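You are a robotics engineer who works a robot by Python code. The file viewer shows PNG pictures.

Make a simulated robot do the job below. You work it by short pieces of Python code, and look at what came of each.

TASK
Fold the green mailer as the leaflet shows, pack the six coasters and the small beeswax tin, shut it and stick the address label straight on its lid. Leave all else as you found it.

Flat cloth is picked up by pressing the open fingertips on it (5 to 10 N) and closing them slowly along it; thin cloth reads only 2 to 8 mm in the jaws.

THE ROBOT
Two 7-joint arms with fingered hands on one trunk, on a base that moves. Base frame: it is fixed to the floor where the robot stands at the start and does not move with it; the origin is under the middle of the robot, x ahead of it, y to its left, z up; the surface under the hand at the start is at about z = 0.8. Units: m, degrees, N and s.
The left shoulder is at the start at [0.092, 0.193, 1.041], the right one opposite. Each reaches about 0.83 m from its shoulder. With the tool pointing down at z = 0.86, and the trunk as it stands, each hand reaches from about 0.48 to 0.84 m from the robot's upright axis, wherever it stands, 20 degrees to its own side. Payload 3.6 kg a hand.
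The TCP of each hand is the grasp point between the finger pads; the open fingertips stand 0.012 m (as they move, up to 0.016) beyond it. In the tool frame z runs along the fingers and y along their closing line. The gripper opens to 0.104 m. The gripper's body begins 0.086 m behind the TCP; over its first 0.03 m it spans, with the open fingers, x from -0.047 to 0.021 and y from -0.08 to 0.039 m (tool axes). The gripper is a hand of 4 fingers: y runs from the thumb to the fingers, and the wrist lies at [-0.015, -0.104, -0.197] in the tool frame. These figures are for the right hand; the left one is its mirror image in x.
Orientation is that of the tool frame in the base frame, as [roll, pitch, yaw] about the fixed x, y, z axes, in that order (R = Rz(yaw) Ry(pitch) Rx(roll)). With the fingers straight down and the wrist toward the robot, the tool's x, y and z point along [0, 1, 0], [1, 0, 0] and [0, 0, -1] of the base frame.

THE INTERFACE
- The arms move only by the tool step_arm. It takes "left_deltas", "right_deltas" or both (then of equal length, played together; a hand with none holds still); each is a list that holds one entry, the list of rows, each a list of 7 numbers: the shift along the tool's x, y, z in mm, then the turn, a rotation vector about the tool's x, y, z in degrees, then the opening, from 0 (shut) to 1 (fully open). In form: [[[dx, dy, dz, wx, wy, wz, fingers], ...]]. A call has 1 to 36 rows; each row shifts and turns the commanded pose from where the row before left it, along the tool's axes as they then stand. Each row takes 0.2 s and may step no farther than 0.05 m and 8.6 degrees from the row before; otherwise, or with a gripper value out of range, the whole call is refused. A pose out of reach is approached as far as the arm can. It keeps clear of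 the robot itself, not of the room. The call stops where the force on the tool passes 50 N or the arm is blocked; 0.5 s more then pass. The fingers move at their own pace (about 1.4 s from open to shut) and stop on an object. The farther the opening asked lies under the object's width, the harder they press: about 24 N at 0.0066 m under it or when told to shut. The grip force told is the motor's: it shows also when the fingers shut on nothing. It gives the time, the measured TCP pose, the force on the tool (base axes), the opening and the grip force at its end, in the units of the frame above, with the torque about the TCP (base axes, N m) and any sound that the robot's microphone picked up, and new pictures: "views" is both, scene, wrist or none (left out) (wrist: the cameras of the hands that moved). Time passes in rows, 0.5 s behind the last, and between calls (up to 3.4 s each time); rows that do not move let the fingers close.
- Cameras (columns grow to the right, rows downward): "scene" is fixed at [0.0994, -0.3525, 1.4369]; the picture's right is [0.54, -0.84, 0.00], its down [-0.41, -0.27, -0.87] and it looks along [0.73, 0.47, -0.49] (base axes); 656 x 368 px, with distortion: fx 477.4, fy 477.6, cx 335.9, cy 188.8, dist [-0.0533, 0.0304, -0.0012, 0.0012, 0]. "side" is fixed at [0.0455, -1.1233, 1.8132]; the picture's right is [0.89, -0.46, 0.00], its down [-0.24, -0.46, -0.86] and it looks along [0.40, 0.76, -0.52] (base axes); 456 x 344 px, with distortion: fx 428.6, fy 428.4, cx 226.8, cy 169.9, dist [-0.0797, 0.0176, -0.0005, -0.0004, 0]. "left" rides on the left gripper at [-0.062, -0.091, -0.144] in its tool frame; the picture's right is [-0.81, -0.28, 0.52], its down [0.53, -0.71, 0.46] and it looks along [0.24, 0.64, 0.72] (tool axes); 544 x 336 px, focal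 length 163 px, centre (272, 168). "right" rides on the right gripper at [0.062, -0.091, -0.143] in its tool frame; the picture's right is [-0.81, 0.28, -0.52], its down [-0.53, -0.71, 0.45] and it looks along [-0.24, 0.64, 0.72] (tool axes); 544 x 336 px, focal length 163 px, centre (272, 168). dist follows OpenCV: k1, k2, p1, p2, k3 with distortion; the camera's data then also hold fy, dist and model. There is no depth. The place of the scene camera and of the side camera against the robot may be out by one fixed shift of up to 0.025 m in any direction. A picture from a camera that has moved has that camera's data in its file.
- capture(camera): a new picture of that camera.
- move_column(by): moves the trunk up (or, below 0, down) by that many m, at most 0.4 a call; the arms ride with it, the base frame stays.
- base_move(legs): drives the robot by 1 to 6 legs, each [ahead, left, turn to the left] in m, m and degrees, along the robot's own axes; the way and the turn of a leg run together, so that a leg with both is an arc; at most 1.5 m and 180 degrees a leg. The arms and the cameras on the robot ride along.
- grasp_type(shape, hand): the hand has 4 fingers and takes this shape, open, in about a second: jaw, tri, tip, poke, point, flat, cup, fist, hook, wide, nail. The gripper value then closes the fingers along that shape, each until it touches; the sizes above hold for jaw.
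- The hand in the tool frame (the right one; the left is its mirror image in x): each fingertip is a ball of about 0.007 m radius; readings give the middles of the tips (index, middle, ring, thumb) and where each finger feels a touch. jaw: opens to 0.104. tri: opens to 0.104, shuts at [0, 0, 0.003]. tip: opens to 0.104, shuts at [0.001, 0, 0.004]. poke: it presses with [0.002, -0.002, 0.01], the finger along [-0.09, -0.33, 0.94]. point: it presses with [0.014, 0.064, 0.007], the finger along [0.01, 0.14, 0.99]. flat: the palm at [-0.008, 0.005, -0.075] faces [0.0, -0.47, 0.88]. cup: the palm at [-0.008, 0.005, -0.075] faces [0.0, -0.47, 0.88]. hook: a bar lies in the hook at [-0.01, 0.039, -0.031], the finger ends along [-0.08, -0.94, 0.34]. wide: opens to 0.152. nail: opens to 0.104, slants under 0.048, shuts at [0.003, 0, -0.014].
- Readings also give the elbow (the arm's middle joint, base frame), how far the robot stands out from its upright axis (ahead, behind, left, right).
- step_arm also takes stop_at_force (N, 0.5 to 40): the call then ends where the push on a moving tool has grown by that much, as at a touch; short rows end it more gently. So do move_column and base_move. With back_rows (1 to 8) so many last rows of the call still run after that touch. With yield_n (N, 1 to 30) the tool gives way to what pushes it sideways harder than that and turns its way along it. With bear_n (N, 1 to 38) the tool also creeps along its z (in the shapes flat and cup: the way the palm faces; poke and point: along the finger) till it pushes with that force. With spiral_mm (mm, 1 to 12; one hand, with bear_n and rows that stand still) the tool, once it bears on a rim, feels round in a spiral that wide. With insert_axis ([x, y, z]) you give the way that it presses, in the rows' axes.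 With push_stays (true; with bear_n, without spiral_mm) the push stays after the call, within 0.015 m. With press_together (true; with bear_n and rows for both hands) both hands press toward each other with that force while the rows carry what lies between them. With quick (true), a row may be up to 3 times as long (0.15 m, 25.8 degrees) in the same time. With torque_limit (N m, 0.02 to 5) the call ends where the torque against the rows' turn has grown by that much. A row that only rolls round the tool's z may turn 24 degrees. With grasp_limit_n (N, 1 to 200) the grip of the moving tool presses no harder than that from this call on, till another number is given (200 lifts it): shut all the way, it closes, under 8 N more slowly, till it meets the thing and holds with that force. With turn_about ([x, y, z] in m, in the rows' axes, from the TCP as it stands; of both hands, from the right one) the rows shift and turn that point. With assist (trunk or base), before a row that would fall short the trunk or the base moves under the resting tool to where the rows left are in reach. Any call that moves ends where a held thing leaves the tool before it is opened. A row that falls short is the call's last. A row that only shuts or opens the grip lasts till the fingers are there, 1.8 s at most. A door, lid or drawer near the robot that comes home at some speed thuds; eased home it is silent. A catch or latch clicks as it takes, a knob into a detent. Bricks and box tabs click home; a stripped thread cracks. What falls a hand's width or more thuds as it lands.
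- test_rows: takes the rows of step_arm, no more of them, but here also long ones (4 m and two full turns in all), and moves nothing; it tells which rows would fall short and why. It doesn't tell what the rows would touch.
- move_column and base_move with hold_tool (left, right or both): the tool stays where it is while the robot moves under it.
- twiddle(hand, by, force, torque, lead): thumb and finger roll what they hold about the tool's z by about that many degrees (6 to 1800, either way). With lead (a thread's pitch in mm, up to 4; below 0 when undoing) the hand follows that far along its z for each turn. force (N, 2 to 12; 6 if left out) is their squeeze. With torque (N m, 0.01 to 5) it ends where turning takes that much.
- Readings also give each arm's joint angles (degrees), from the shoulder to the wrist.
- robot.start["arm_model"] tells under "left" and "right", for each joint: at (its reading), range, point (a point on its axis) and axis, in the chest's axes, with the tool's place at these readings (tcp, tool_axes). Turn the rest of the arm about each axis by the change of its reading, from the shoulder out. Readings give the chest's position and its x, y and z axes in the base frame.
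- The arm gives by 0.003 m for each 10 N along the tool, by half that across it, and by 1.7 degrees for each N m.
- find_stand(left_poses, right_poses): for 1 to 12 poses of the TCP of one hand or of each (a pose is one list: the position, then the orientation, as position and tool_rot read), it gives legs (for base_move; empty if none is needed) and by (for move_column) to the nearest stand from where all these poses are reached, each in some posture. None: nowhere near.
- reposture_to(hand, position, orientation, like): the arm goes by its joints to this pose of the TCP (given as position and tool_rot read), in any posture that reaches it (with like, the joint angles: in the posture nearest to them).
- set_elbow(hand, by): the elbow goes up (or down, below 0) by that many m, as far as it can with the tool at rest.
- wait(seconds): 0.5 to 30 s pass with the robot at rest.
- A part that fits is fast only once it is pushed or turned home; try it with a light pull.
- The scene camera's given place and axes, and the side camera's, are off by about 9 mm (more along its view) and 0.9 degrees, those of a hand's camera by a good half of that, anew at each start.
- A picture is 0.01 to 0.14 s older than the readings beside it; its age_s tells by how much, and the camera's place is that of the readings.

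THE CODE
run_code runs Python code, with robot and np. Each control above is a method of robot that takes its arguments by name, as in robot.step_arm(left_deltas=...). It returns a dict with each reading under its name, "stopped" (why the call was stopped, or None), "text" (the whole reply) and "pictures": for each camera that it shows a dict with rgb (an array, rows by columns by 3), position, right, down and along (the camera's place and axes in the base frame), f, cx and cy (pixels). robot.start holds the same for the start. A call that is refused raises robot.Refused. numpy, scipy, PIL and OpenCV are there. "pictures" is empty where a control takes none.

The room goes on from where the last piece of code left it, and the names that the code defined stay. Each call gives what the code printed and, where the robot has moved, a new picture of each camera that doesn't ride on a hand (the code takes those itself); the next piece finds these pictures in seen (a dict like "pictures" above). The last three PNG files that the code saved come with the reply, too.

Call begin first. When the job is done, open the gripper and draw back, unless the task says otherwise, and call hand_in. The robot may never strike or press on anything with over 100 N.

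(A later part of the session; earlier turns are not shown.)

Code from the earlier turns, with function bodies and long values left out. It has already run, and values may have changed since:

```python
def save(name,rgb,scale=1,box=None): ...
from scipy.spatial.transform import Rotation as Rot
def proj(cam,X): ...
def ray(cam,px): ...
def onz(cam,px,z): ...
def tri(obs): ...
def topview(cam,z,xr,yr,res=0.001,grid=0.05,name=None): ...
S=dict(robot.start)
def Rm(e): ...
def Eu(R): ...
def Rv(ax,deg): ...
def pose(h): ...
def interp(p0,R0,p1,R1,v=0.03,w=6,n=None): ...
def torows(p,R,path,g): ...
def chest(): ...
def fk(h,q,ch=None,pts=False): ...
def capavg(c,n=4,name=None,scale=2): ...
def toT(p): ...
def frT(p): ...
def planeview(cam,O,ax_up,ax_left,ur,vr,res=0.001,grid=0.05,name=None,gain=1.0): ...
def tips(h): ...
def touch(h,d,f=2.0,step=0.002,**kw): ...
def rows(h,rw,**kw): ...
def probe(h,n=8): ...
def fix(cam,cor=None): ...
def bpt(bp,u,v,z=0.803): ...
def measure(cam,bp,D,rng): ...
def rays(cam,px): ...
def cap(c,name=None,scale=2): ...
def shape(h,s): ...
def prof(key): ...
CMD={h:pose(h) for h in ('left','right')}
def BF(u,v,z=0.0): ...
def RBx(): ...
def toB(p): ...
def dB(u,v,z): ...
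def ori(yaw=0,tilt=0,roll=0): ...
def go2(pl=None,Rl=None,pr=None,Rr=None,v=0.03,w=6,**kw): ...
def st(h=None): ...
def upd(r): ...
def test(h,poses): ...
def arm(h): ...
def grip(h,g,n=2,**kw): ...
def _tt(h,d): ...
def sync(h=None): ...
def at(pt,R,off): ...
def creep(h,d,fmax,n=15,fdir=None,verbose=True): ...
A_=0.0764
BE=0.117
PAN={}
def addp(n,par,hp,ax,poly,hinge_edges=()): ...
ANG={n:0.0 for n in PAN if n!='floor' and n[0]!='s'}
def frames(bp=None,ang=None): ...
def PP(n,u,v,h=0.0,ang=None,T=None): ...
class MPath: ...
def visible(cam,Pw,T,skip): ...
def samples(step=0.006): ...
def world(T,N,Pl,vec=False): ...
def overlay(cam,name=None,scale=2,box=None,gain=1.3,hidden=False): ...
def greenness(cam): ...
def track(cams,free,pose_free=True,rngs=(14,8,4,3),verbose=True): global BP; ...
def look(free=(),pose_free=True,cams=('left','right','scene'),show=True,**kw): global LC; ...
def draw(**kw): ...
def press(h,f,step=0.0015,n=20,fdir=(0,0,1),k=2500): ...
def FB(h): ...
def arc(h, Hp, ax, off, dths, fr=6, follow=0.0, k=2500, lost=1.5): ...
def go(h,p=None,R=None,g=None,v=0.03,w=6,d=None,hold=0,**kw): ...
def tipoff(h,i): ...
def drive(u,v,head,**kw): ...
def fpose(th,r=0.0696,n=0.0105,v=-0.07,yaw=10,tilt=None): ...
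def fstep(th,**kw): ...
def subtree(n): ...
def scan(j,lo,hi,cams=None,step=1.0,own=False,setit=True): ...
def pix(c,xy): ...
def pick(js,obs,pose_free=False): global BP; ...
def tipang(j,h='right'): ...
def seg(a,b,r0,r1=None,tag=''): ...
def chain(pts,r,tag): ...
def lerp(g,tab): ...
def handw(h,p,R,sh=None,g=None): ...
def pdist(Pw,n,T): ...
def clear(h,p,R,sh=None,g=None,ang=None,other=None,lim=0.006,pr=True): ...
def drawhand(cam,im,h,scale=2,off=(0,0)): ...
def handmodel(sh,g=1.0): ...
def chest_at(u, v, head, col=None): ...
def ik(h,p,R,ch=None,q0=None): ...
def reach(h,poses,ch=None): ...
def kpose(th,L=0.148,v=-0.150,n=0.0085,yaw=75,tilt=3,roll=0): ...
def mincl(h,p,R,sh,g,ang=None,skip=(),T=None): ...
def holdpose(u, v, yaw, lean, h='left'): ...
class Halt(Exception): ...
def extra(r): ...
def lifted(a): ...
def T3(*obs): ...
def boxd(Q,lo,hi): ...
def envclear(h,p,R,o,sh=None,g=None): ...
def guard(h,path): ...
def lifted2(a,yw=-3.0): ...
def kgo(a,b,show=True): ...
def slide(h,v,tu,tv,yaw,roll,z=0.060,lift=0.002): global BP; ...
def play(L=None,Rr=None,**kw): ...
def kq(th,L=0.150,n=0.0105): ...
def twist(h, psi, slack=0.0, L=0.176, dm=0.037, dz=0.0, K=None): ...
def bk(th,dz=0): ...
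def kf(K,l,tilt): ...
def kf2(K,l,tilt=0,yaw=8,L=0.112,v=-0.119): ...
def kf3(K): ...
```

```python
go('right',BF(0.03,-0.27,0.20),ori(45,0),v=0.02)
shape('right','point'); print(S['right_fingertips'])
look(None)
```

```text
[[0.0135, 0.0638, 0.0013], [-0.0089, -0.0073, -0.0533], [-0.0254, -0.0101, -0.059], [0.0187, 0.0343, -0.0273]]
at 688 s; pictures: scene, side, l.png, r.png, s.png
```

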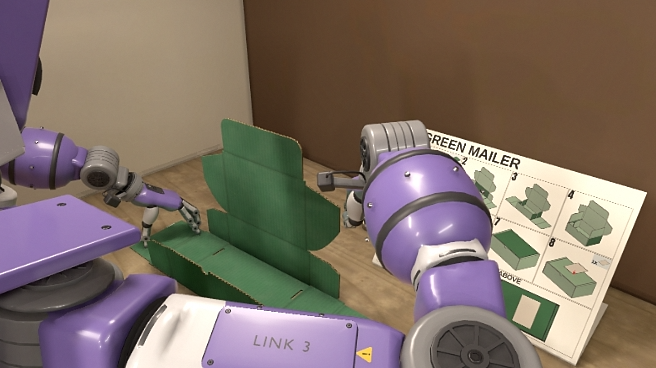

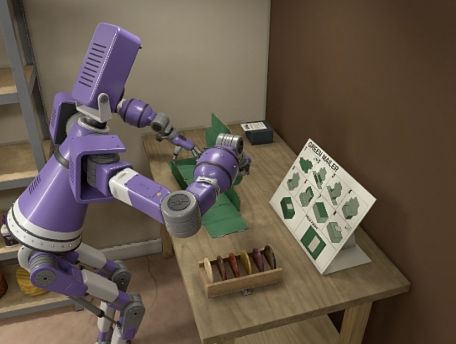

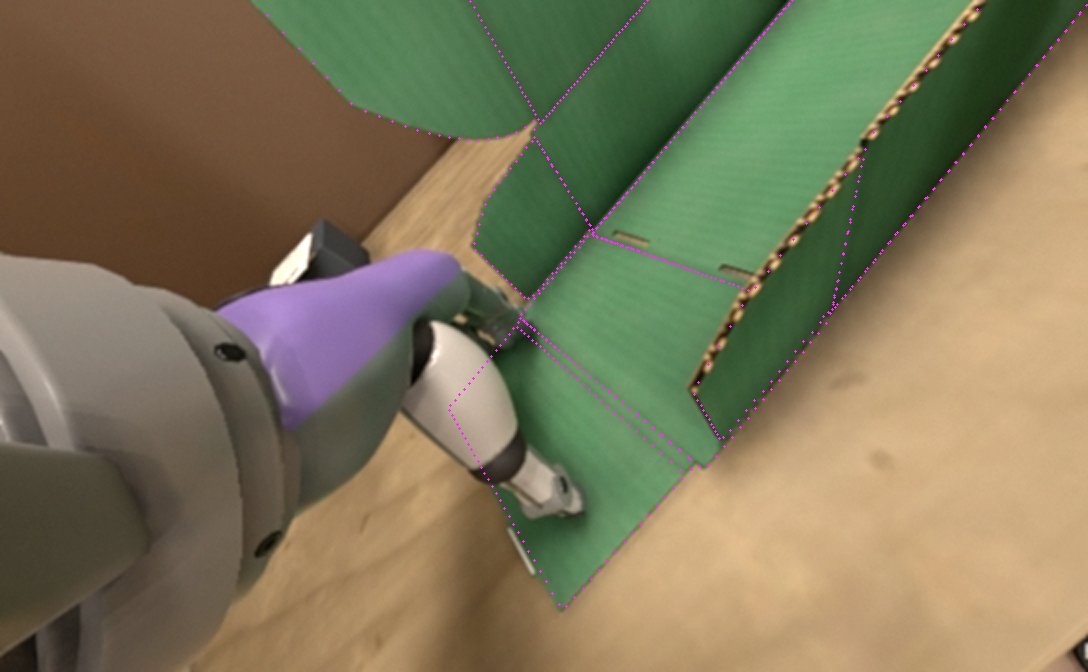

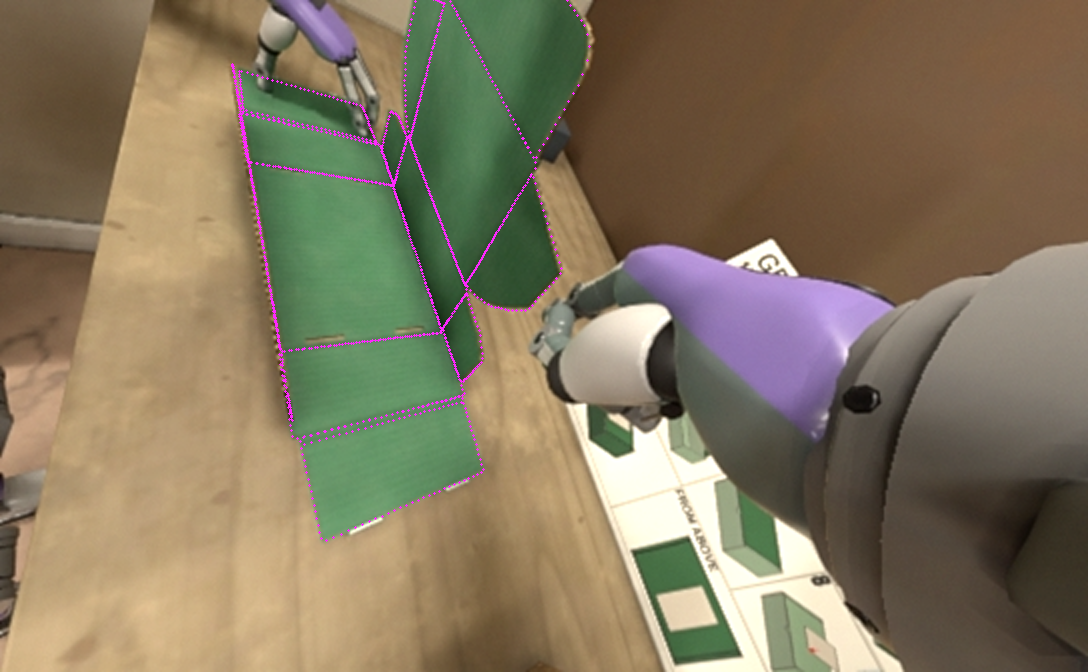

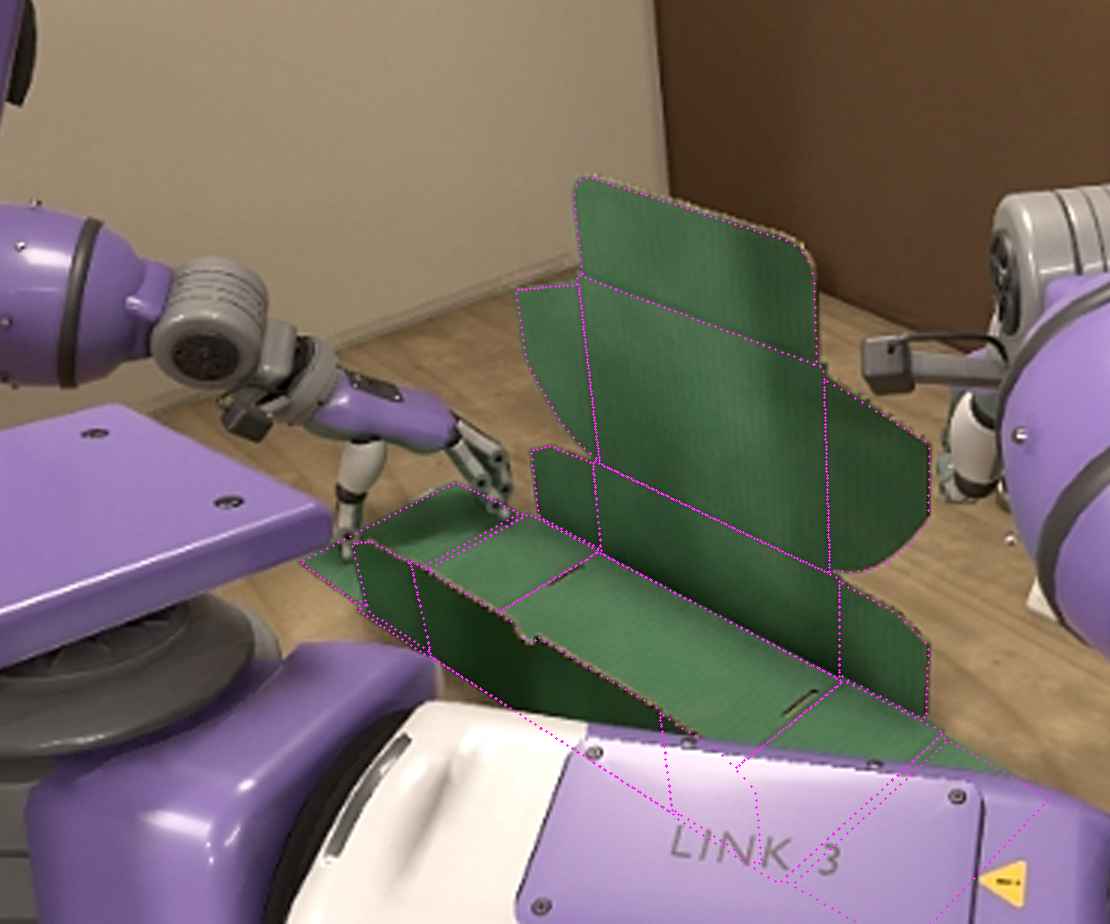

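```python
PT={'right':np.array([0.0138,0.0638,0.001]),'left':np.array([-0.0138,0.0638,0.001])}
def earp(h,ear,phi,R,r=0.052,z=0.04,n=0.0085):
    an=dict(ANG); an[ear]=phi; su=-1 if ear[1]=='F' else 1; sv=1 if ear[2]=='l' else -1
    return at(PP(ear,su*(A_+z),sv*(BE+r),-n,ang=an),R,PT[h]),R
def score(h,p,R,sh,g,ang,touch=(),tags=('index_tip','index'),other=None):
    Pw,r,t=handw(h,p,R,sh,g); an=dict(ANG); an.update(ang); T=frames(None,an); best=(1,None)
    tipm=np.isin(t,tags)
    for n in PAN:
        d=pdist(Pw,n,T)-r
        if n in touch: d=np.where(tipm,d+0.02,d)
        k=d.argmin()
        if d[k]<best[0]: best=(d[k],t[k]+'/'+n)
    d=np.where(toT(Pw)[:,0]>0.39,Pw[:,2]-0.8-r,1); k=d.argmin()
    if d[k]<best[0]: best=(d[k],t[k]+'/table')
    if other is not None:
        d=(np.linalg.norm(Pw[:,None]-other[0],axis=-1)-other[1]).min(1)-r-0.01; k=d.argmin()
        if d[k]<best[0]: best=(d[k],t[k]+'/other')
    return best
def srch(h,f,ang,sh,g,yaws,tilts,rolls=(0,),touch=(),top=6,tags=('index_tip','index'),other=None,cap_=0.02):
    out=[]
    for y in yaws:
        for t in tilts:
            for ro in rolls:
                p,R=f(ori(y,t,ro)); s=score(h,p,R,sh,g,ang,touch,tags,other); out.append((min(s[0],cap_),y,t,ro,s[1],p,R))
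    out.sort(key=lambda x:-x[0]); n=0
    for s,y,t,ro,w,p,R in out:
        q,e,o=ik(h,p,R)
        if e>1: continue
        ec=envclear(h,p,R,o,sh,g); m=min(ec,key=ec.get)
        if ec[m]<0.012: continue
        print('   y%d t%d r%d  %.0f %s'%(y,t,ro,s*1000,w),q.round(0),m,round(ec[m],3),'elb',toT(o[3]).round(2)); n+=1
        if n>=top: break
import time; t0=time.time()
for ear in ['eKr','eFr']:
    for phi in [-5,55,115]:
        print(ear,phi); srch('right',lambda R:earp('right',ear,phi,R),{ear:phi},'point',1,range(15,136,15),[15,30,45],touch=(ear,),top=7)
print(time.time()-t0)
```

```text
eKr -5
   y15 t15 r0  12 index/eKr [ 94.  60. -95. 125.  10. -57.  82.] rack 0.074 elb [ 0.43 -0.2   1.07]
   y15 t30 r0  12 index/eKr [ 75.  60. -86. 123. -21. -54.  94.] rack 0.025 elb [ 0.39 -0.21  1.03]
   y30 t15 r0  12 index/eKr [ 95.  66. -94. 119.  21. -35.  62.] rack 0.066 elb [ 0.41 -0.22  1.09]
   y30 t30 r0  12 index/eKr [ 89.  66. -99. 116. -29. -30. 103.] rack 0.021 elb [ 0.4  -0.22  1.07]
   y45 t15 r0  12 index/eKr [ 96.  66. -92. 109.  61. -20.  15.] rack 0.058 elb [ 0.41 -0.22  1.09]
   y105 t15 r0  12 thumb/eKr [ 102.   25.  -86.   23.  137.  -90. -110.] rack 0.06 elb [ 0.52 -0.03  1.07]
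   y60 t15 r0  10 thumb/eKr [ 95.  63. -87.  96. 114. -27. -48.] rack 0.051 elb [ 0.42 -0.21  1.08]
eKr 55
   y105 t30 r0  20 index/eKr [  96.   36.  -88.   41.  153.  -85. -112.] rack 0.02 elb [ 0.49 -0.09  1.04]
   y105 t15 r0  19 index/eKr [100.  42. -86.  60. 136. -75. -97.] rack 0.069 elb [ 0.49 -0.12  1.07]
   y90 t15 r0  19 index/eKr [ 99.  54. -89.  79. 136. -55. -85.] rack 0.057 elb [ 0.45 -0.17  1.08]
   y75 t15 r0  19 index/eKr [ 94.  62. -86.  95. 126. -38. -67.] rack 0.053 elb [ 0.42 -0.21  1.08]
   y60 t15 r0  18 thumb/eKr [ 95.  68. -91. 109. 100. -22. -32.] rack 0.056 elb [ 0.4  -0.23  1.09]
   y120 t15 r0  15 palm/dr [ 102.   26.  -86.   33.  133.  -94. -113.] leaflet 0.069 elb [ 0.52 -0.04  1.07]
   y30 t30 r0  14 thumb/eKr [ 58.  67. -70. 126. -23. -33.  85.] rack 0.018 elb [ 0.35 -0.24  1.03]
eKr 115
   y75 t30 r0  20 index/eKr [ 89.  59. -90.  94. 158. -29. -99.] rack 0.016 elb [ 0.42 -0.2   1.06]
   y60 t30 r0  20 index/eKr [ 83.  64. -88. 109. 158.  -5. -96.] rack 0.016 elb [ 0.4  -0.22  1.06]
   y60 t15 r0  20 index/eKr [ 96.  63. -93. 114.  74. -21.  -5.] rack 0.068 elb [ 0.42 -0.21  1.08]
   y45 t15 r0  19 index/eKr [ 94.  64. -94. 124.  26. -31.  50.] rack 0.072 elb [ 0.41 -0.22  1.08]
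   y75 t15 r0  18 palm/dr [ 97.  59. -90. 101. 116. -32. -54.] rack 0.067 elb [ 0.43 -0.2   1.08]
   y90 t30 r0  16 palm/dr [  93.   50.  -90.   76.  156.  -51. -102.] rack 0.023 elb [ 0.46 -0.16  1.05]
   y45 t30 r0  11 thenar/eFr [ 83.  65. -94. 121. -28. -21.  93.] rack 0.023 elb [ 0.39 -0.22  1.06]
eFr -5
   y45 t30 r0  20 index/eFr [  81.   85. -109.  135.  112.   26.  -59.] rack 0.044 elb [ 0.31 -0.27  1.11]
   y60 t15 r0  19 curl/eFr [ 91.  86. -99. 133.  67. -13.  -7.] rack 0.053 elb [ 0.32 -0.28  1.12]
   y75 t15 r0  16 thumb/eFr [ 94.  81. -96. 122. 119. -25. -63.] rack 0.049 elb [ 0.34 -0.27  1.12]
   y135 t30 r0  12 index/eFr [  95.   39.  -90.   60.  143.  -96. -117.] rack 0.047 elb [ 0.49 -0.11  1.04]
   y90 t15 r0  12 thumb/eFr [ 96.  74. -93. 111. 130. -42. -80.] rack 0.048 elb [ 0.37 -0.25  1.1 ]
   y120 t30 r0  12 thumb/eFr [  94.   51.  -92.   74.  149.  -80. -113.] rack 0.014 elb [ 0.45 -0.16  1.06]
   y135 t15 r0  11 thumb/eFr [  99.   45.  -88.   78.  130.  -86. -106.] rack 0.075 elb [ 0.48 -0.14  1.07]
eFr 55
   y105 t15 r0  20 index/eFr [ 97.  56. -87.  87. 133. -63. -90.] rack 0.058 elb [ 0.44 -0.19  1.08]
   y120 t30 r0  20 index/eFr [  95.   40.  -90.   57.  148.  -88. -114.] rack 0.032 elb [ 0.48 -0.11  1.05]
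   y90 t15 r0  20 index/eFr [ 97.  66. -91. 101. 132. -46. -80.] rack 0.053 elb [ 0.41 -0.22  1.09]
   y75 t15 r0  20 index/eFr [ 95.  73. -94. 113. 120. -29. -62.] rack 0.053 elb [ 0.38 -0.25  1.1 ]
   y45 t30 r0  20 index/eFr [ 71.  79. -91. 129. -53. -20. 111.] rack 0.021 elb [ 0.33 -0.26  1.08]
   y60 t15 r0  20 index/eFr [ 94.  78. -96. 125.  76. -16. -11.] rack 0.056 elb [ 0.35 -0.26  1.11]
   y30 t30 r0  19 index/eFr [  81.   73. -109.  137.  -43.  -48.  104.] rack 0.053 elb [ 0.36 -0.25  1.07]
eFr 115
   y105 t30 r0  20 index/eFr [  94.   47.  -91.   74.  152.  -64. -106.] rack 0.031 elb [ 0.47 -0.15  1.05]
   y90 t30 r0  20 index/eFr [  87.   57.  -86.   91.  151.  -45. -100.] rack 0.014 elb [ 0.42 -0.19  1.05]
   y105 t15 r0  19 index/eFr [ 99.  49. -89.  85. 132. -59. -86.] rack 0.077 elb [ 0.47 -0.16  1.07]
   y90 t15 r0  19 index/eFr [ 95.  58. -87. 100. 124. -43. -70.] rack 0.064 elb [ 0.43 -0.19  1.07]
   y60 t30 r0  19 index/eFr [  88.   70. -100.  119.   89.    5.  -29.] rack 0.016 elb [ 0.38 -0.24  1.08]
   y75 t15 r0  19 index/eFr [ 96.  65. -93. 113. 107. -26. -45.] rack 0.065 elb [ 0.41 -0.22  1.09]
   y60 t15 r0  17 thumb/eFr [ 94.  69. -95. 125.  54. -21.  13.] rack 0.065 elb [ 0.39 -0.23  1.09]
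4.4102983474731445
at 688 s; pictures: none, as the robot has not moved
```

```python
def score(h,p,R,sh,g,ang,touch=(),tags=('index_tip','index'),other=None):
    Pw,r,t=handw(h,p,R,sh,g); an=dict(ANG); an.update(ang); T=frames(None,an); best=(1,None)
    tipm=np.isin(t,tags)
    for n in PAN:
        d=pdist(Pw,n,T)-r
        if n in touch: d=np.where(tipm&(d>-0.0015),0.03,d)
        k=d.argmin()
        if d[k]<best[0]: best=(d[k],t[k]+'/'+n)
    d=np.where(toT(Pw)[:,0]>0.39,Pw[:,2]-0.8-r,1); k=d.argmin()
    if d[k]<best[0]: best=(d[k],t[k]+'/table')
    if other is not None:
        d=(np.linalg.norm(Pw[:,None]-other[0],axis=-1)-other[1]).min(1)-r-0.01; k=d.argmin()
        if d[k]<best[0]: best=(d[k],t[k]+'/other')
    return best
def table(h,f,ang,sh,g,yaws,tilts,roll=0,touch=(),tags=('index_tip','index'),other=None):
    for t in tilts:
        s='   t%3d:'%t
        for y in yaws:
            p,R=f(ori(y,t,roll)); sc=score(h,p,R,sh,g,ang,touch,tags,other); q,e,o=ik(h,p,R); ec=min(envclear(h,p,R,o,sh,g).values())
            s+=' y%d:%3.0f%s%s(%d)'%(y,sc[0]*1000,'X' if e>1 else '','E' if ec<0.012 else '',q[5])
        print(s)
for ear in ['eKr','eFr']:
    for phi in [-5,30,60,90,115]:
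        print(ear,phi); table('right',lambda R:earp('right',ear,phi,R,r=0.057,z=0.042),{ear:phi},'point',1,range(15,121,15),[0,10,20],touch=(ear,))
```

```text
eKr -5
   t  0: y15: -7(-62) y30: -6(-49) y45: -5(-42) y60: -3(-45) y75: -2(-54) y90: 10(-66) y105: 12(-80) y120: 16X(-96)
   t 10: y15: -8(-57) y30: -8(-38) y45: -7(-27) y60: -5(-32) y75: -3(-47) y90: -2(-64) y105: 15(-85) y120: 19X(-96)
   t 20: y15: -8(-54) y30: -8(-30) y45: -8(-11) y60: -7(-24) y75: -4(-44) y90: -2(-67) y105: 19X(-93) y120: 22XE(-96)
eKr 30
   t  0: y15: -4(-65) y30: -3(-51) y45: -2(-43) y60: 11(-43) y75: 14(-51) y90: 17(-62) y105: 15(-75) y120:  8(-87)
   t 10: y15: -6(-61) y30: -5(-41) y45: -2(-27) y60: 14(-29) y75: 17(-43) y90: 20(-59) y105: 25(-77) y120: 24(-96)
   t 20: y15: -8(-59) y30: -6(-34) y45: -3(-12) y60: 17(-19) y75: 20(-40) y90: 24(-60) y105: 28(-82) y120: 30X(-101)
eKr 60
   t  0: y15:  9(-70) y30: 11(-55) y45: 14(-45) y60: 18(-43) y75: 22(-49) y90:  8(-59) y105: -5(-71) y120: -9(-83)
   t 10: y15: -2(-67) y30: 14(-46) y45: 17(-32) y60: 21(-28) y75: 25(-40) y90: 23(-55) y105: 11(-71) y120:  1(-88)
   t 20: y15: -3(-66) y30: 17(-40) y45: 20(-17) y60: 24(-16) y75: 28(-37) y90: 30(-59) y105: 26(-75) y120: 16(-97)
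eKr 90
   t  0: y15: 10(-75) y30: 18(-59) y45: 22(-47) y60: 26(-43) y75: 19(-47) y90:  6(-57) y105: -8(-68) y120:-13(-80)
   t 10: y15: -3(-73) y30:  7(-52) y45: 24(-35) y60: 29(-30) y75: 27(-37) y90: 10(-52) y105: -6(-67) y120:-12(-83)
   t 20: y15:-13(-72) y30: -2(-46) y45: 18(-22) y60: 30(-13) y75: 30(-32) y90: 20(-49) y105:  3(-69) y120: -7(-90)
eKr 115
   t  0: y15: 10(-78) y30: 18(-62) y45: 29(-50) y60: 28(-44) y75: 13(-47) y90:  1(-56) y105:-16(-67) y120:-15(-79)
   t 10: y15: -2(-77) y30:  8(-56) y45: 23(-37) y60: 30(-30) y75: 19(-35) y90:  3(-50) y105:-14(-65) y120:-14(-82)
   t 20: y15:-13(-76) y30: -4(-51) y45: 16(-26) y60: 30(-13) y75: 25(-27) y90:  5(-48) y105:-12(-67) y120:-12(-88)
eFr -5
   t  0: y15: 30X(-75) y30: 26X(-50) y45: 22X(-42) y60: 20(-38) y75: 16(-41) y90: -2(-50) y105: -4(-60) y120: -5(-71)
   t 10: y15: 30X(-30) y30: 29X(-25) y45: 25X(-24) y60: 23(-21) y75: 19(-30) y90: -2(-43) y105: -5(-58) y120: -6(-71)
   t 20: y15: 30X(-62) y30: 30X(-32) y45: 29(-20) y60: 26(-5) y75: 22(-24) y90: -3(-42) y105: -6(-59) y120: -8(-74)
eFr 30
   t  0: y15: 29X(-75) y30: 30X(-55) y45: 30(-44) y60: 27(-39) y75: 23(-43) y90: 21(-52) y105: 17(-63) y120: -2(-74)
   t 10: y15: 30X(-54) y30: 30X(-38) y45: 30(-29) y60: 30(-23) y75: 27(-32) y90: 24(-46) y105: 20(-61) y120: -2(-75)
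   t 20: y15: 30X(-57) y30: 30X(-37) y45: 30(-18) y60: 30(-8) y75: 30(-26) y90: 27(-45) y105: 23(-63) y120: -2(-79)
eFr 60
   t  0: y15: 19X(-78) y30: 25(-59) y45: 29(-46) y60: 30(-41) y75: 30(-45) y90: 27(-53) y105: 24(-64) y120: 21(-75)
   t 10: y15: 22X(-70) y30: 28X(-48) y45: 30(-32) y60: 30(-25) y75: 30(-33) y90: 30(-47) y105: 27(-62) y120: 24(-77)
   t 20: y15: 24X(-63) y30: 30(-46) y45: 30(-21) y60: 30(-9) y75: 30(-27) y90: 30(-46) y105: 30(-64) y120: 27(-81)
eFr 90
   t  0: y15:  3(-80) y30: 11(-63) y45: 19(-49) y60: 25(-43) y75: 29(-45) y90: 30(-53) y105: 30(-64) y120:  6(-75)
   t 10: y15:  4X(-79) y30: 13(-56) y45: 22(-36) y60: 29(-27) y75: 30(-33) y90: 30(-49) y105: 30(-62) y120: 10(-76)
   t 20: y15:  5X(-75) y30: 15(-51) y45: 24(-26) y60: 30(-10) y75: 30(-25) y90: 30(-45) y105: 30(-63) y120: 13(-81)
eFr 115
   t  0: y15: -8(-84) y30: -3(-67) y45:  6(-52) y60: 14(-45) y75: 21(-45) y90: 27(-52) y105: 26(-62) y120: -5(-74)
   t 10: y15: -8X(-85) y30: -2(-61) y45:  7(-40) y60: 16(-29) y75: 24(-32) y90: 30(-45) y105: 27(-59) y120: -3(-74)
   t 20: y15: -8X(-83) y30: -2(-56) y45:  8(-31) y60: 18(-12) y75: 27(-23) y90: 30(-43) y105: 29(-60) y120:  4(-78)
at 688 s; pictures: none, as the robot has not moved
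```

```python
EY={'eKr':([-5,30,60,90,120],[101,90,78,66,63]),'eFr':([-5,30,60,90,120],[66,72,75,82,88])}
def ear(e,phi,r=0.057,z=0.042,n=0.0085):
    h='right' if e[2]=='r' else 'left'
    return earp(h,e,phi,ori(np.interp(phi,*EY[e]),10),r,z,n)
def esweep(e,a,b,step=4,**kw):
    h='right' if e[2]=='r' else 'left'
    n=max(1,int(np.ceil(abs(b-a)/step))); pa=[ear(e,t,**kw) for t in np.linspace(a,b,n+1)[1:]]+[ear(e,b,**kw)]*3
    play(**{('L' if h=='left' else 'Rr'):pa}); st(h)
p,R=ear('eKr',-10,r=0.12)
go('right',p+[0,0,0.09],R,v=0.025); go('right',p,R,v=0.02); arm('right')
go('right',*ear('eKr',-10),v=0.012,hold=2); st()
esweep('eKr',-10,40,3); ANG['eKr']=40; look(['eKr','K','lid','dr'],False)
```

```text
extra: {'right hand out of reach, approached as far as the arm can': 'row 5 (row 5: the arm is stretched; short by 0.01 m and 0.0 degrees)'}
Traceback (most recent call last):
  File "code89", line 10, in <module>
    go('right',p+[0,0,0.09],R,v=0.025); go('right',p,R,v=0.02); arm('right')
                                        ~~^^^^^^^^^^^^^^^^^^^^
  File "code27", line 7, in go
    r=_go(h,p,R,g,v,w,None,hold,**kw)
  File "code17", line 31, in go
    return play(**{('L' if h=='left' else 'Rr'):pa},**kw)
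  File "code68", line 6, in play
    if 'out of reach' in r['text']: sync(); raise Halt('out of reach')
                                            ^^^^^^^^^^^^^^^^^^^^^^^^^^
Halt: out of reach
at 694 s; pictures: scene, side
```

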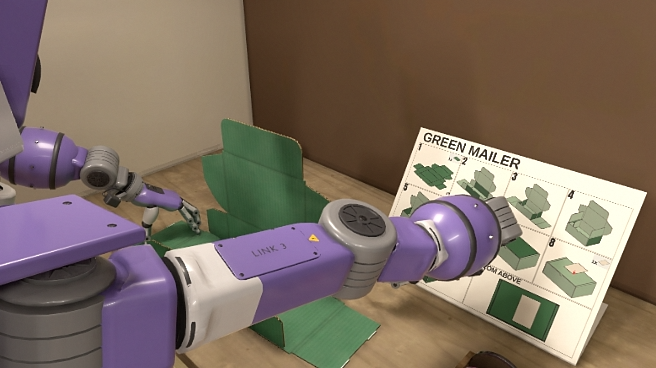

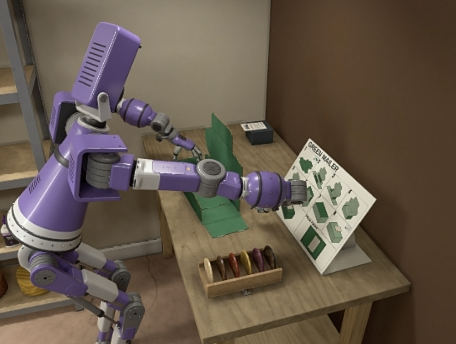

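```python
st(); arm('right')
for y,phi,r in [(101,-10,0.057),(95,-10,0.057),(95,-12,0.09),(95,-15,0.057)]:
    p,R=earp('right','eKr',phi,ori(y,8),r,0.042); reach('right',[(p,R)]); clear('right',p,R,lim=0.015)
p0,R0=CMD['right']; p,R=earp('right','eKr',-12,ori(95,8),0.085,0.042)
for q in interp(p0,R0,p,R,0.02,6): clear('right',q[0],q[1],lim=0.02)
print(toB(CMD['left'][0]))
```

```text
L B [0.0061 0.2309 0.0124] err mm [ 1.4 -1.3  7.8] deg 0.3 F_B [ 0.9 -0.1 15.6] w 0.0918 gf 0.2 touch [None, [0.0082, 0.0589, 0.0116], None, [-0.0031, -0.0612, 0.0094]]
  R B [ 0.1316 -0.2907  0.0438] err mm [0.2 1.2 0.3] deg 0.3 F_B [-0.1  0.3 -0.7] w 0.0 gf 0.1 touch None
  right q [104.6, 22.2, -71.1, 6.0, 118.2, -98.1, -115.2] elbowT [ 0.525 -0.018  1.087]
    r [103.  34. -85.  43. 130. -79. -97.] err 0.0 elbT [ 0.51 -0.08  1.08] wrT [ 0.78 -0.02  1.02]
    index_tip/eKr:9 index/eKr:9
    r [103.  40. -85.  54. 130. -72. -89.] err 0.0 elbT [ 0.5  -0.11  1.08] wrT [ 0.76 -0.02  1.02]
    index_tip/eKr:9 index/eKr:9
    r [103.  39. -86.  45. 131. -77. -95.] err 0.0 elbT [ 0.5  -0.1   1.08] wrT [ 0.78 -0.05  1.02]
    
    r [103.  39. -85.  51. 129. -73. -90.] err 0.0 elbT [ 0.5  -0.1   1.08] wrT [ 0.77 -0.02  1.02]
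    index/eKr:13 index_tip/eKr:14
    
    index/eKr:18 index_tip/eKr:19
[0.0047 0.2322 0.0046]
at 694 s; pictures: none, as the robot has not moved
```

```python
EY['eKr']=([-5,30,60,90,120],[97,88,78,66,63])
go('right',p,R,v=0.012,w=3); go('right',*ear('eKr',-10),v=0.012,hold=2); st(); arm('right')
esweep('eKr',-10,40,3); ANG['eKr']=40; look(['eKr','K','lid','dr'],False)
```

```text
extra: {'right hand out of reach, approached as far as the arm can': 'row 1 (row 1: joint 4 at its end (1 is at the shoulder); short by 0.009 m and 2.0 degrees)'}
Traceback (most recent call last):
  File "code91", line 2, in <module>
    go('right',p,R,v=0.012,w=3); go('right',*ear('eKr',-10),v=0.012,hold=2); st(); arm('right')
    ~~^^^^^^^^^^^^^^^^^^^^^^^^^
  File "code27", line 7, in go
    r=_go(h,p,R,g,v,w,None,hold,**kw)
  File "code17", line 31, in go
    return play(**{('L' if h=='left' else 'Rr'):pa},**kw)
  File "code68", line 6, in play
    if 'out of reach' in r['text']: sync(); raise Halt('out of reach')
                                            ^^^^^^^^^^^^^^^^^^^^^^^^^^
Halt: out of reach
at 698 s; pictures: scene, side
```

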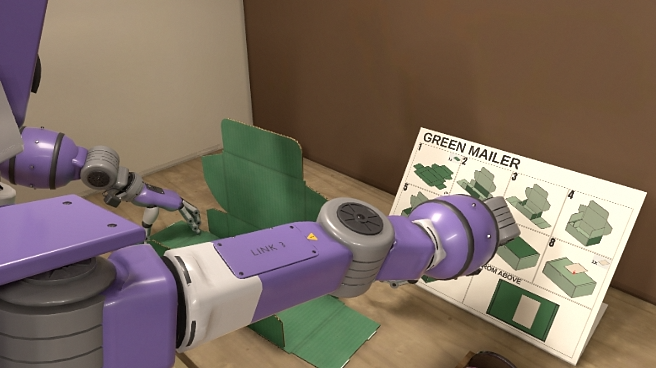

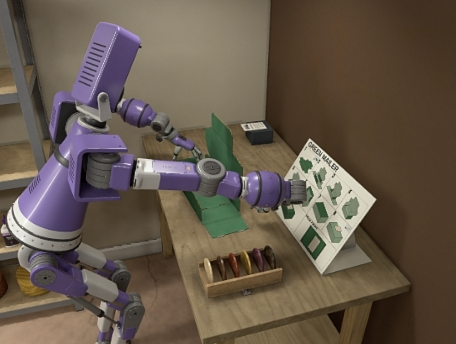

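```python
st(); arm('right'); print(S['text'][-900:]); print(toB(CMD['right'][0]), toB(p))
```

```text
L B [0.0062 0.2312 0.0126] err mm [ 1.3 -1.2  7.9] deg 0.4 F_B [ 0.5  0.5 14.8] w 0.0908 gf 0.0 touch [None, [0.0085, 0.0589, 0.0122], None, [-0.0035, -0.0621, 0.0088]]
  R B [ 0.1325 -0.2904  0.0441] err mm [ 0.7 -1.   1.6] deg 0.2 F_B [ 0.1  0.8 -0.3] w 0.0 gf 0.1 touch None
  right q [104.8, 21.5, -71.2, 5.0, 117.9, -98.0, -114.9] elbowT [ 0.528 -0.014  1.084]
right_tool_rot: [170.2, -0.2, -173.9]
right_wrist_force: [0.2, 0.8, -0.3]
right_ft_torque: [0.0, 0.0, 0.04]
right_gripper_width: 0.0
right_finger_force: 0.1
right_shape: point
right_fingertips: [[0.0129, 0.0589, 0.0035], [-0.0086, -0.0061, -0.0576], [-0.0246, -0.0104, -0.0631], [0.0182, 0.0315, -0.0271]]
right_joint angles: [104.8, 21.5, -71.2, 5.0, 117.9, -98.0, -114.9]
right_elbow: [0.5176, -0.1051, 1.0842]
right hand out of reach, approached as far as the arm can: row 1 (row 1: joint 4 at its end (1 is at the shoulder); short by 0.009 m and 2.0 degrees)
right joints allow a turn about the tool's z of: [0.0, 0.0]
trunk travel left (down, up): [-0.386, 0.15]
robot x, y, heading: [0.1505, 0.1769, -0.0]
stands out: [0.674, 0.263, 0.545, 0.461]
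chest position: [0.2039, 0.1765, 1.1627]
chest axes: [[0.8728, 0.0003, -0.4881], [-0.0001, 1.0, 0.0005], [0.4881, -0.0004, 0.8728]]
stops so far: 1
[ 0.1318 -0.2895  0.0425] [ 0.1232 -0.2602  0.0346]
at 698 s; pictures: none, as the robot has not moved
```

```python
p0,R0=CMD['right']
for d in [(0,0,0.02),(0,0,0.04),(-0.015,0,0.02),(-0.03,0,0.03)]:
    print(d); test('right',[(p0+RBx()@np.array(d),R0)])
test('right',[(p,R)])
```

```text
(0, 0, 0.02)
(0, 0, 0.04)
(-0.015, 0, 0.02)
(-0.03, 0, 0.03)
at 701 s; pictures: scene, side
```

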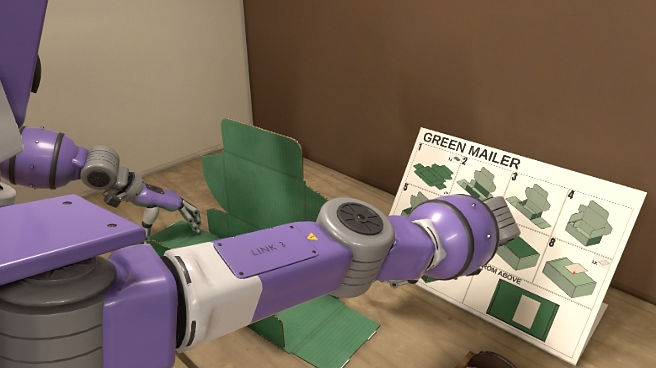

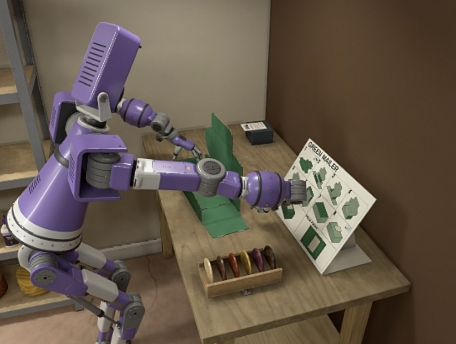

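```python
for d in [(0,0,0.02),(0,0,0.045),(-0.03,0,0.03)]:
    print(d,test('right',[(p0+RBx()@np.array(d),R0)])[:500])
print(test('right',[(p,R)])[:500])
```

```text
(0, 0, 0.02) right hand would fall short: row 1 (row 1: joint 4 at its end (1 is at the shoulder); short by 0.01 m and 0.0 degrees; another posture of the arm reaches the last pose; with assist the robot looks for a place from which the rows are in reach)
(0, 0, 0.045) right hand would fall short: row 1 (row 1: joint 4 at its end (1 is at the shoulder); short by 0.034 m and 0.0 degrees; another posture of the arm reaches the last pose; with assist the robot looks for a place from which the rows are in reach)
(-0.03, 0, 0.03) right hand would fall short: row 1 (row 1: joint 4 at its end (1 is at the shoulder); short by 0.041 m and 0.0 degrees; another posture of the arm reaches the last pose; with assist the robot looks for a place from which the rows are in reach)
right hand would fall short: row 1 (row 1: joint 4 at its end (1 is at the shoulder); short by 0.031 m and 6.0 degrees; another posture of the arm reaches the last pose; with assist the robot looks for a place from which the rows are in reach)
at 703 s; pictures: scene, side
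```

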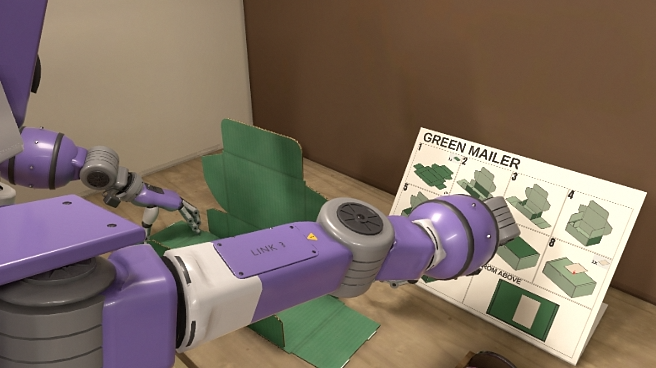

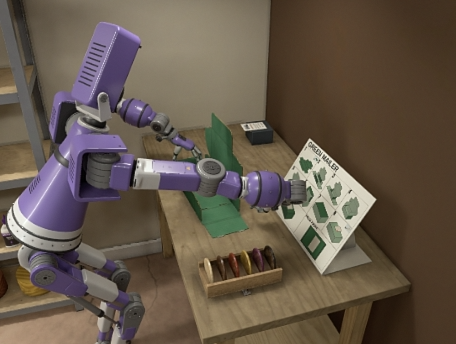

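```python
pt=p0+RBx()@np.array([-0.01,0,0.05]); Rt=ori(95,8)
qt,e,o=ik('right',pt,Rt,None,[103,40,-85,54,130,-72,-89]); print(qt.round(0),e)
qa=np.array(S['right_joint angles'])
for s in np.linspace(0,1,7):
    q=qa+(qt-qa)*s; pp,RR,o=fk('right',q,chest(),True); print(toB(pp),{k:round(v,3) for k,v in envclear('right',pp,RR,o).items()}); clear('right',pp,RR,lim=0.03)
```

```text
[108.  44. -84.  50. 130. -82. -91.] 0.00011079947744730945
[ 0.1315 -0.2885  0.0424] {'rack': np.float64(0.05), 'leaflet': np.float64(0.073), 'block': np.float64(0.543), 'wall': np.float64(0.234)}
    
[ 0.1414 -0.2934  0.0541] {'rack': np.float64(0.063), 'leaflet': np.float64(0.075), 'block': np.float64(0.543), 'wall': np.float64(0.23)}
    
[ 0.1467 -0.2963  0.0648] {'rack': np.float64(0.074), 'leaflet': np.float64(0.076), 'block': np.float64(0.542), 'wall': np.float64(0.23)}
    
[ 0.1473 -0.2971  0.0741] {'rack': np.float64(0.083), 'leaflet': np.float64(0.08), 'block': np.float64(0.542), 'wall': np.float64(0.232)}
    
[ 0.1433 -0.2961  0.0818] {'rack': np.float64(0.091), 'leaflet': np.float64(0.086), 'block': np.float64(0.542), 'wall': np.float64(0.238)}
    
[ 0.1347 -0.2935  0.0879] {'rack': np.float64(0.097), 'leaflet': np.float64(0.096), 'block': np.float64(0.543), 'wall': np.float64(0.246)}
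    
[ 0.1218 -0.2895  0.0925] {'rack': np.float64(0.103), 'leaflet': np.float64(0.109), 'block': np.float64(0.543), 'wall': np.float64(0.258)}
at 703 s; pictures: none, as the robot has not moved
```

```python
def repost(h,p,R,like):
    r=upd(robot.reposture_to(hand=h,position=[float(x) for x in p],orientation=[float(x) for x in Rot.from_matrix(R).as_euler('xyz',degrees=True)],like=[float(x) for x in like])); extra(r); sync(); arm(h); return r
repost('right',pt,Rt,qt); st()
# stricter guard: keep the elbow bent
_ik0=ik
def ik(h,p,R,ch=None,q0=None):
    q,e,o=_ik0(h,p,R,ch,q0)
    return q,e+(max(0,30-q[3])),o
print(test('right',[(p,R),ear('eKr',-10)])[:300])
```

```text
right q [107.1, 44.0, -81.4, 50.5, 128.4, -82.0, -90.0] elbowT [ 0.492 -0.127  1.104]
  L B [0.0063 0.2312 0.0125] err mm [ 1.1 -1.3  8. ] deg 0.3 F_B [ 0.8 -0.7 14.3] w 0.0907 gf 0.0 touch [None, [0.0076, 0.0594, 0.0118], None, [-0.0036, -0.0621, 0.0093]]
  R B [ 0.1221 -0.2891  0.0932] err mm [-0.1  0.6  0.2] deg 0.4 F_B [0.6 0.3 0.2] w 0.0 gf 0.0 touch None
every row is in reach
at 708 s; pictures: scene, side
```

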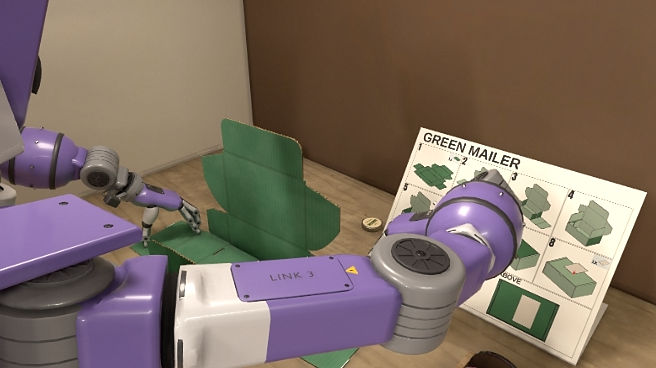

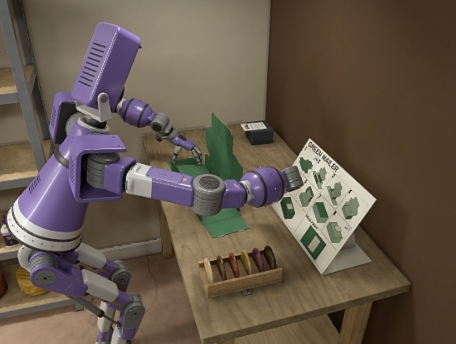

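```python
go('right',p,R,v=0.012,w=3); go('right',*ear('eKr',-10),v=0.012,hold=2); st(); arm('right')
esweep('eKr',-10,40,3); ANG['eKr']=40; look(['eKr','K','lid','dr'],False)
```

```text
L B [0.0061 0.2317 0.0125] err mm [ 1.  -0.8  8. ] deg 0.5 F_B [-0.3  1.3 14.7] w 0.0901 gf 0.1 touch [None, [0.0081, 0.0593, 0.0116], None, [-0.0045, -0.0616, 0.0083]]
  R B [ 0.1167 -0.2325  0.0336] err mm [-1.   0.   0.9] deg 0.2 F_B [0.2 0.7 0.2] w 0.0 gf 0.1 touch None
  right q [100.4, 37.9, -81.1, 49.5, 128.6, -75.4, -92.8] elbowT [ 0.498 -0.101  1.072]
  R B [ 0.0559 -0.2291  0.0348] err mm [0.1 1.1 0.3] deg 0.3 F_B [ 1.4 -1.5 -0.6] w 0.0 gf 0.1 touch [[0.0188, 0.0679, 0.006], None, None, None]
BP [0.6355 0.2177] yaw -4.53 sd [31.6 31.6 31.6] {'eKr': '40.2~0.8', 'K': '94.1~0.3', 'lid': '1.3~0.6', 'dr': '-5.8~0.4'} n [124, 190, 245] med 0.59
at 719 s; pictures: scene, side, l.png, r.png, s.png
```

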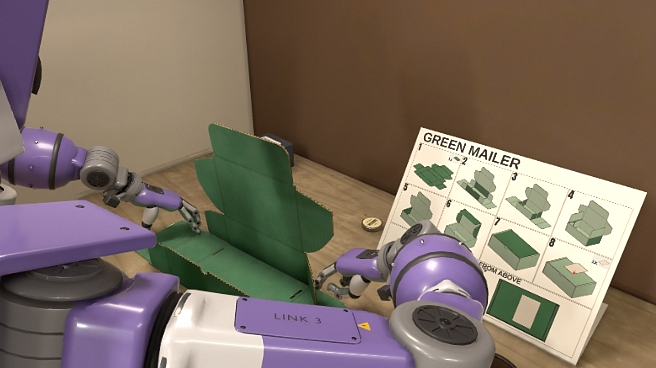

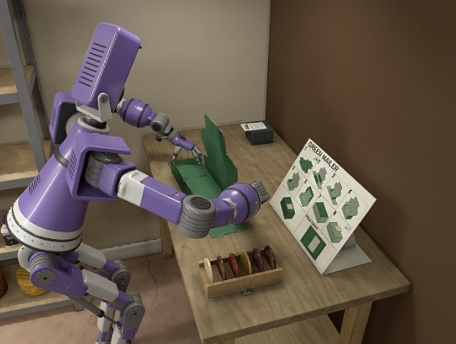

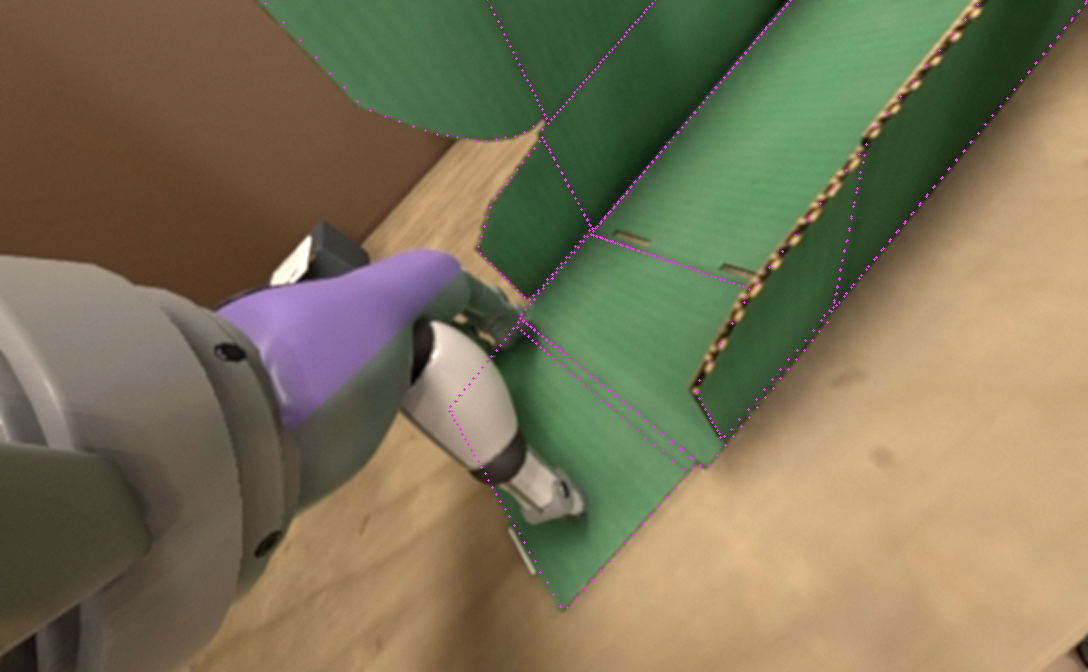

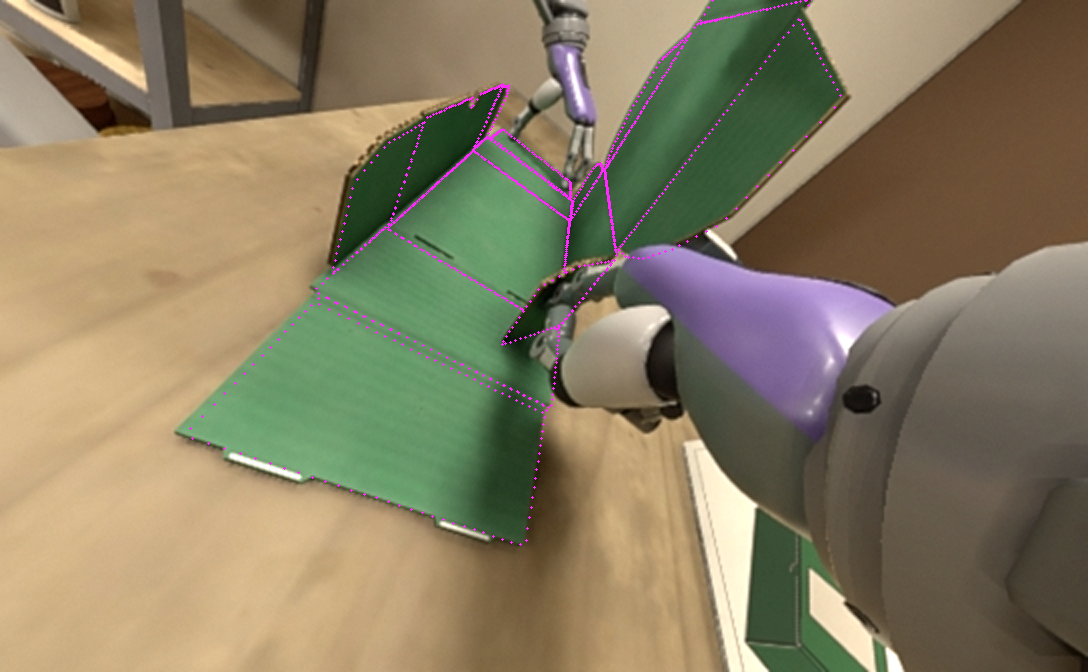

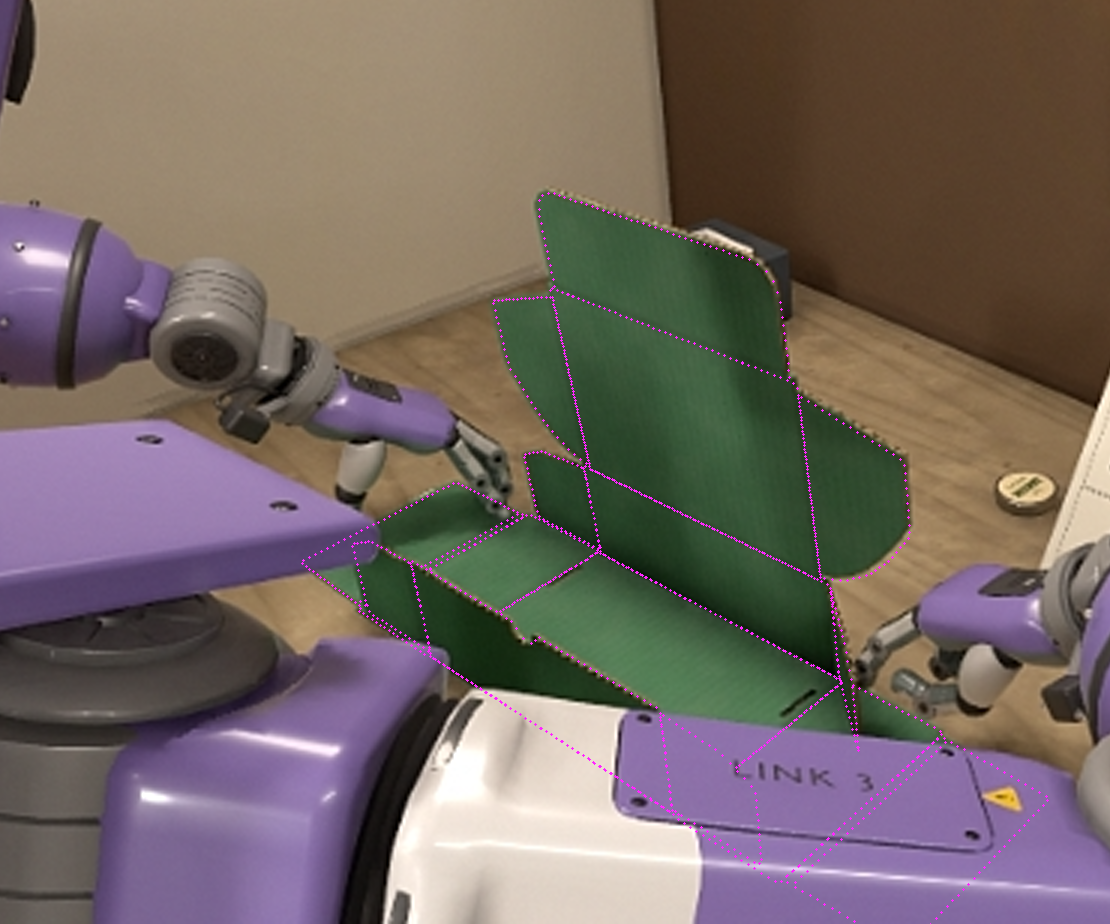

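```python
ANG['K']=89
esweep('eKr',40,112,3); ANG['eKr']=112; look(['eKr','K','lid'],False,show=False); ANG['K']=89
esweep('eKr',112,65,5); ANG['eKr']=84; look(['eKr','K','lid'],False); st('left')
```

```text
R B [ 0.0052 -0.1649  0.0343] err mm [-0.5  1.3 -0.1] deg 0.3 F_B [-0.1 -0.7  0.2] w 0.096 gf 0.0 touch [[0.0114, 0.0711, 0.0044], None, None, None]
BP [0.6355 0.2177] yaw -4.53 sd [31.6 31.6 31.6] {'eKr': '112.0~31.6', 'K': '85.8~0.3', 'lid': '1.5~0.5'} n [124, 228, 224] med 0.41
  R B [ 0.0266 -0.2136  0.0336] err mm [-0.6 -0.3 -0.6] deg 0.4 F_B [-0.   0.1 -0.2] w 0.0 gf 0.0 touch None
BP [0.6355 0.2177] yaw -4.53 sd [31.6 31.6 31.6] {'eKr': '104.8~31.6', 'K': '85.1~0.3', 'lid': '1.4~0.5'} n [125, 180, 254] med 0.53
  L B [0.006  0.2314 0.0124] err mm [ 0.8 -1.1  7.9] deg 0.7 F_B [ 0.2  0.4 15. ] w 0.0897 gf 0.0 touch [None, [0.0074, 0.0597, 0.0117], None, [-0.0056, -0.0616, 0.0079]]
at 731 s; pictures: scene, side, l.png, r.png, s.png
```

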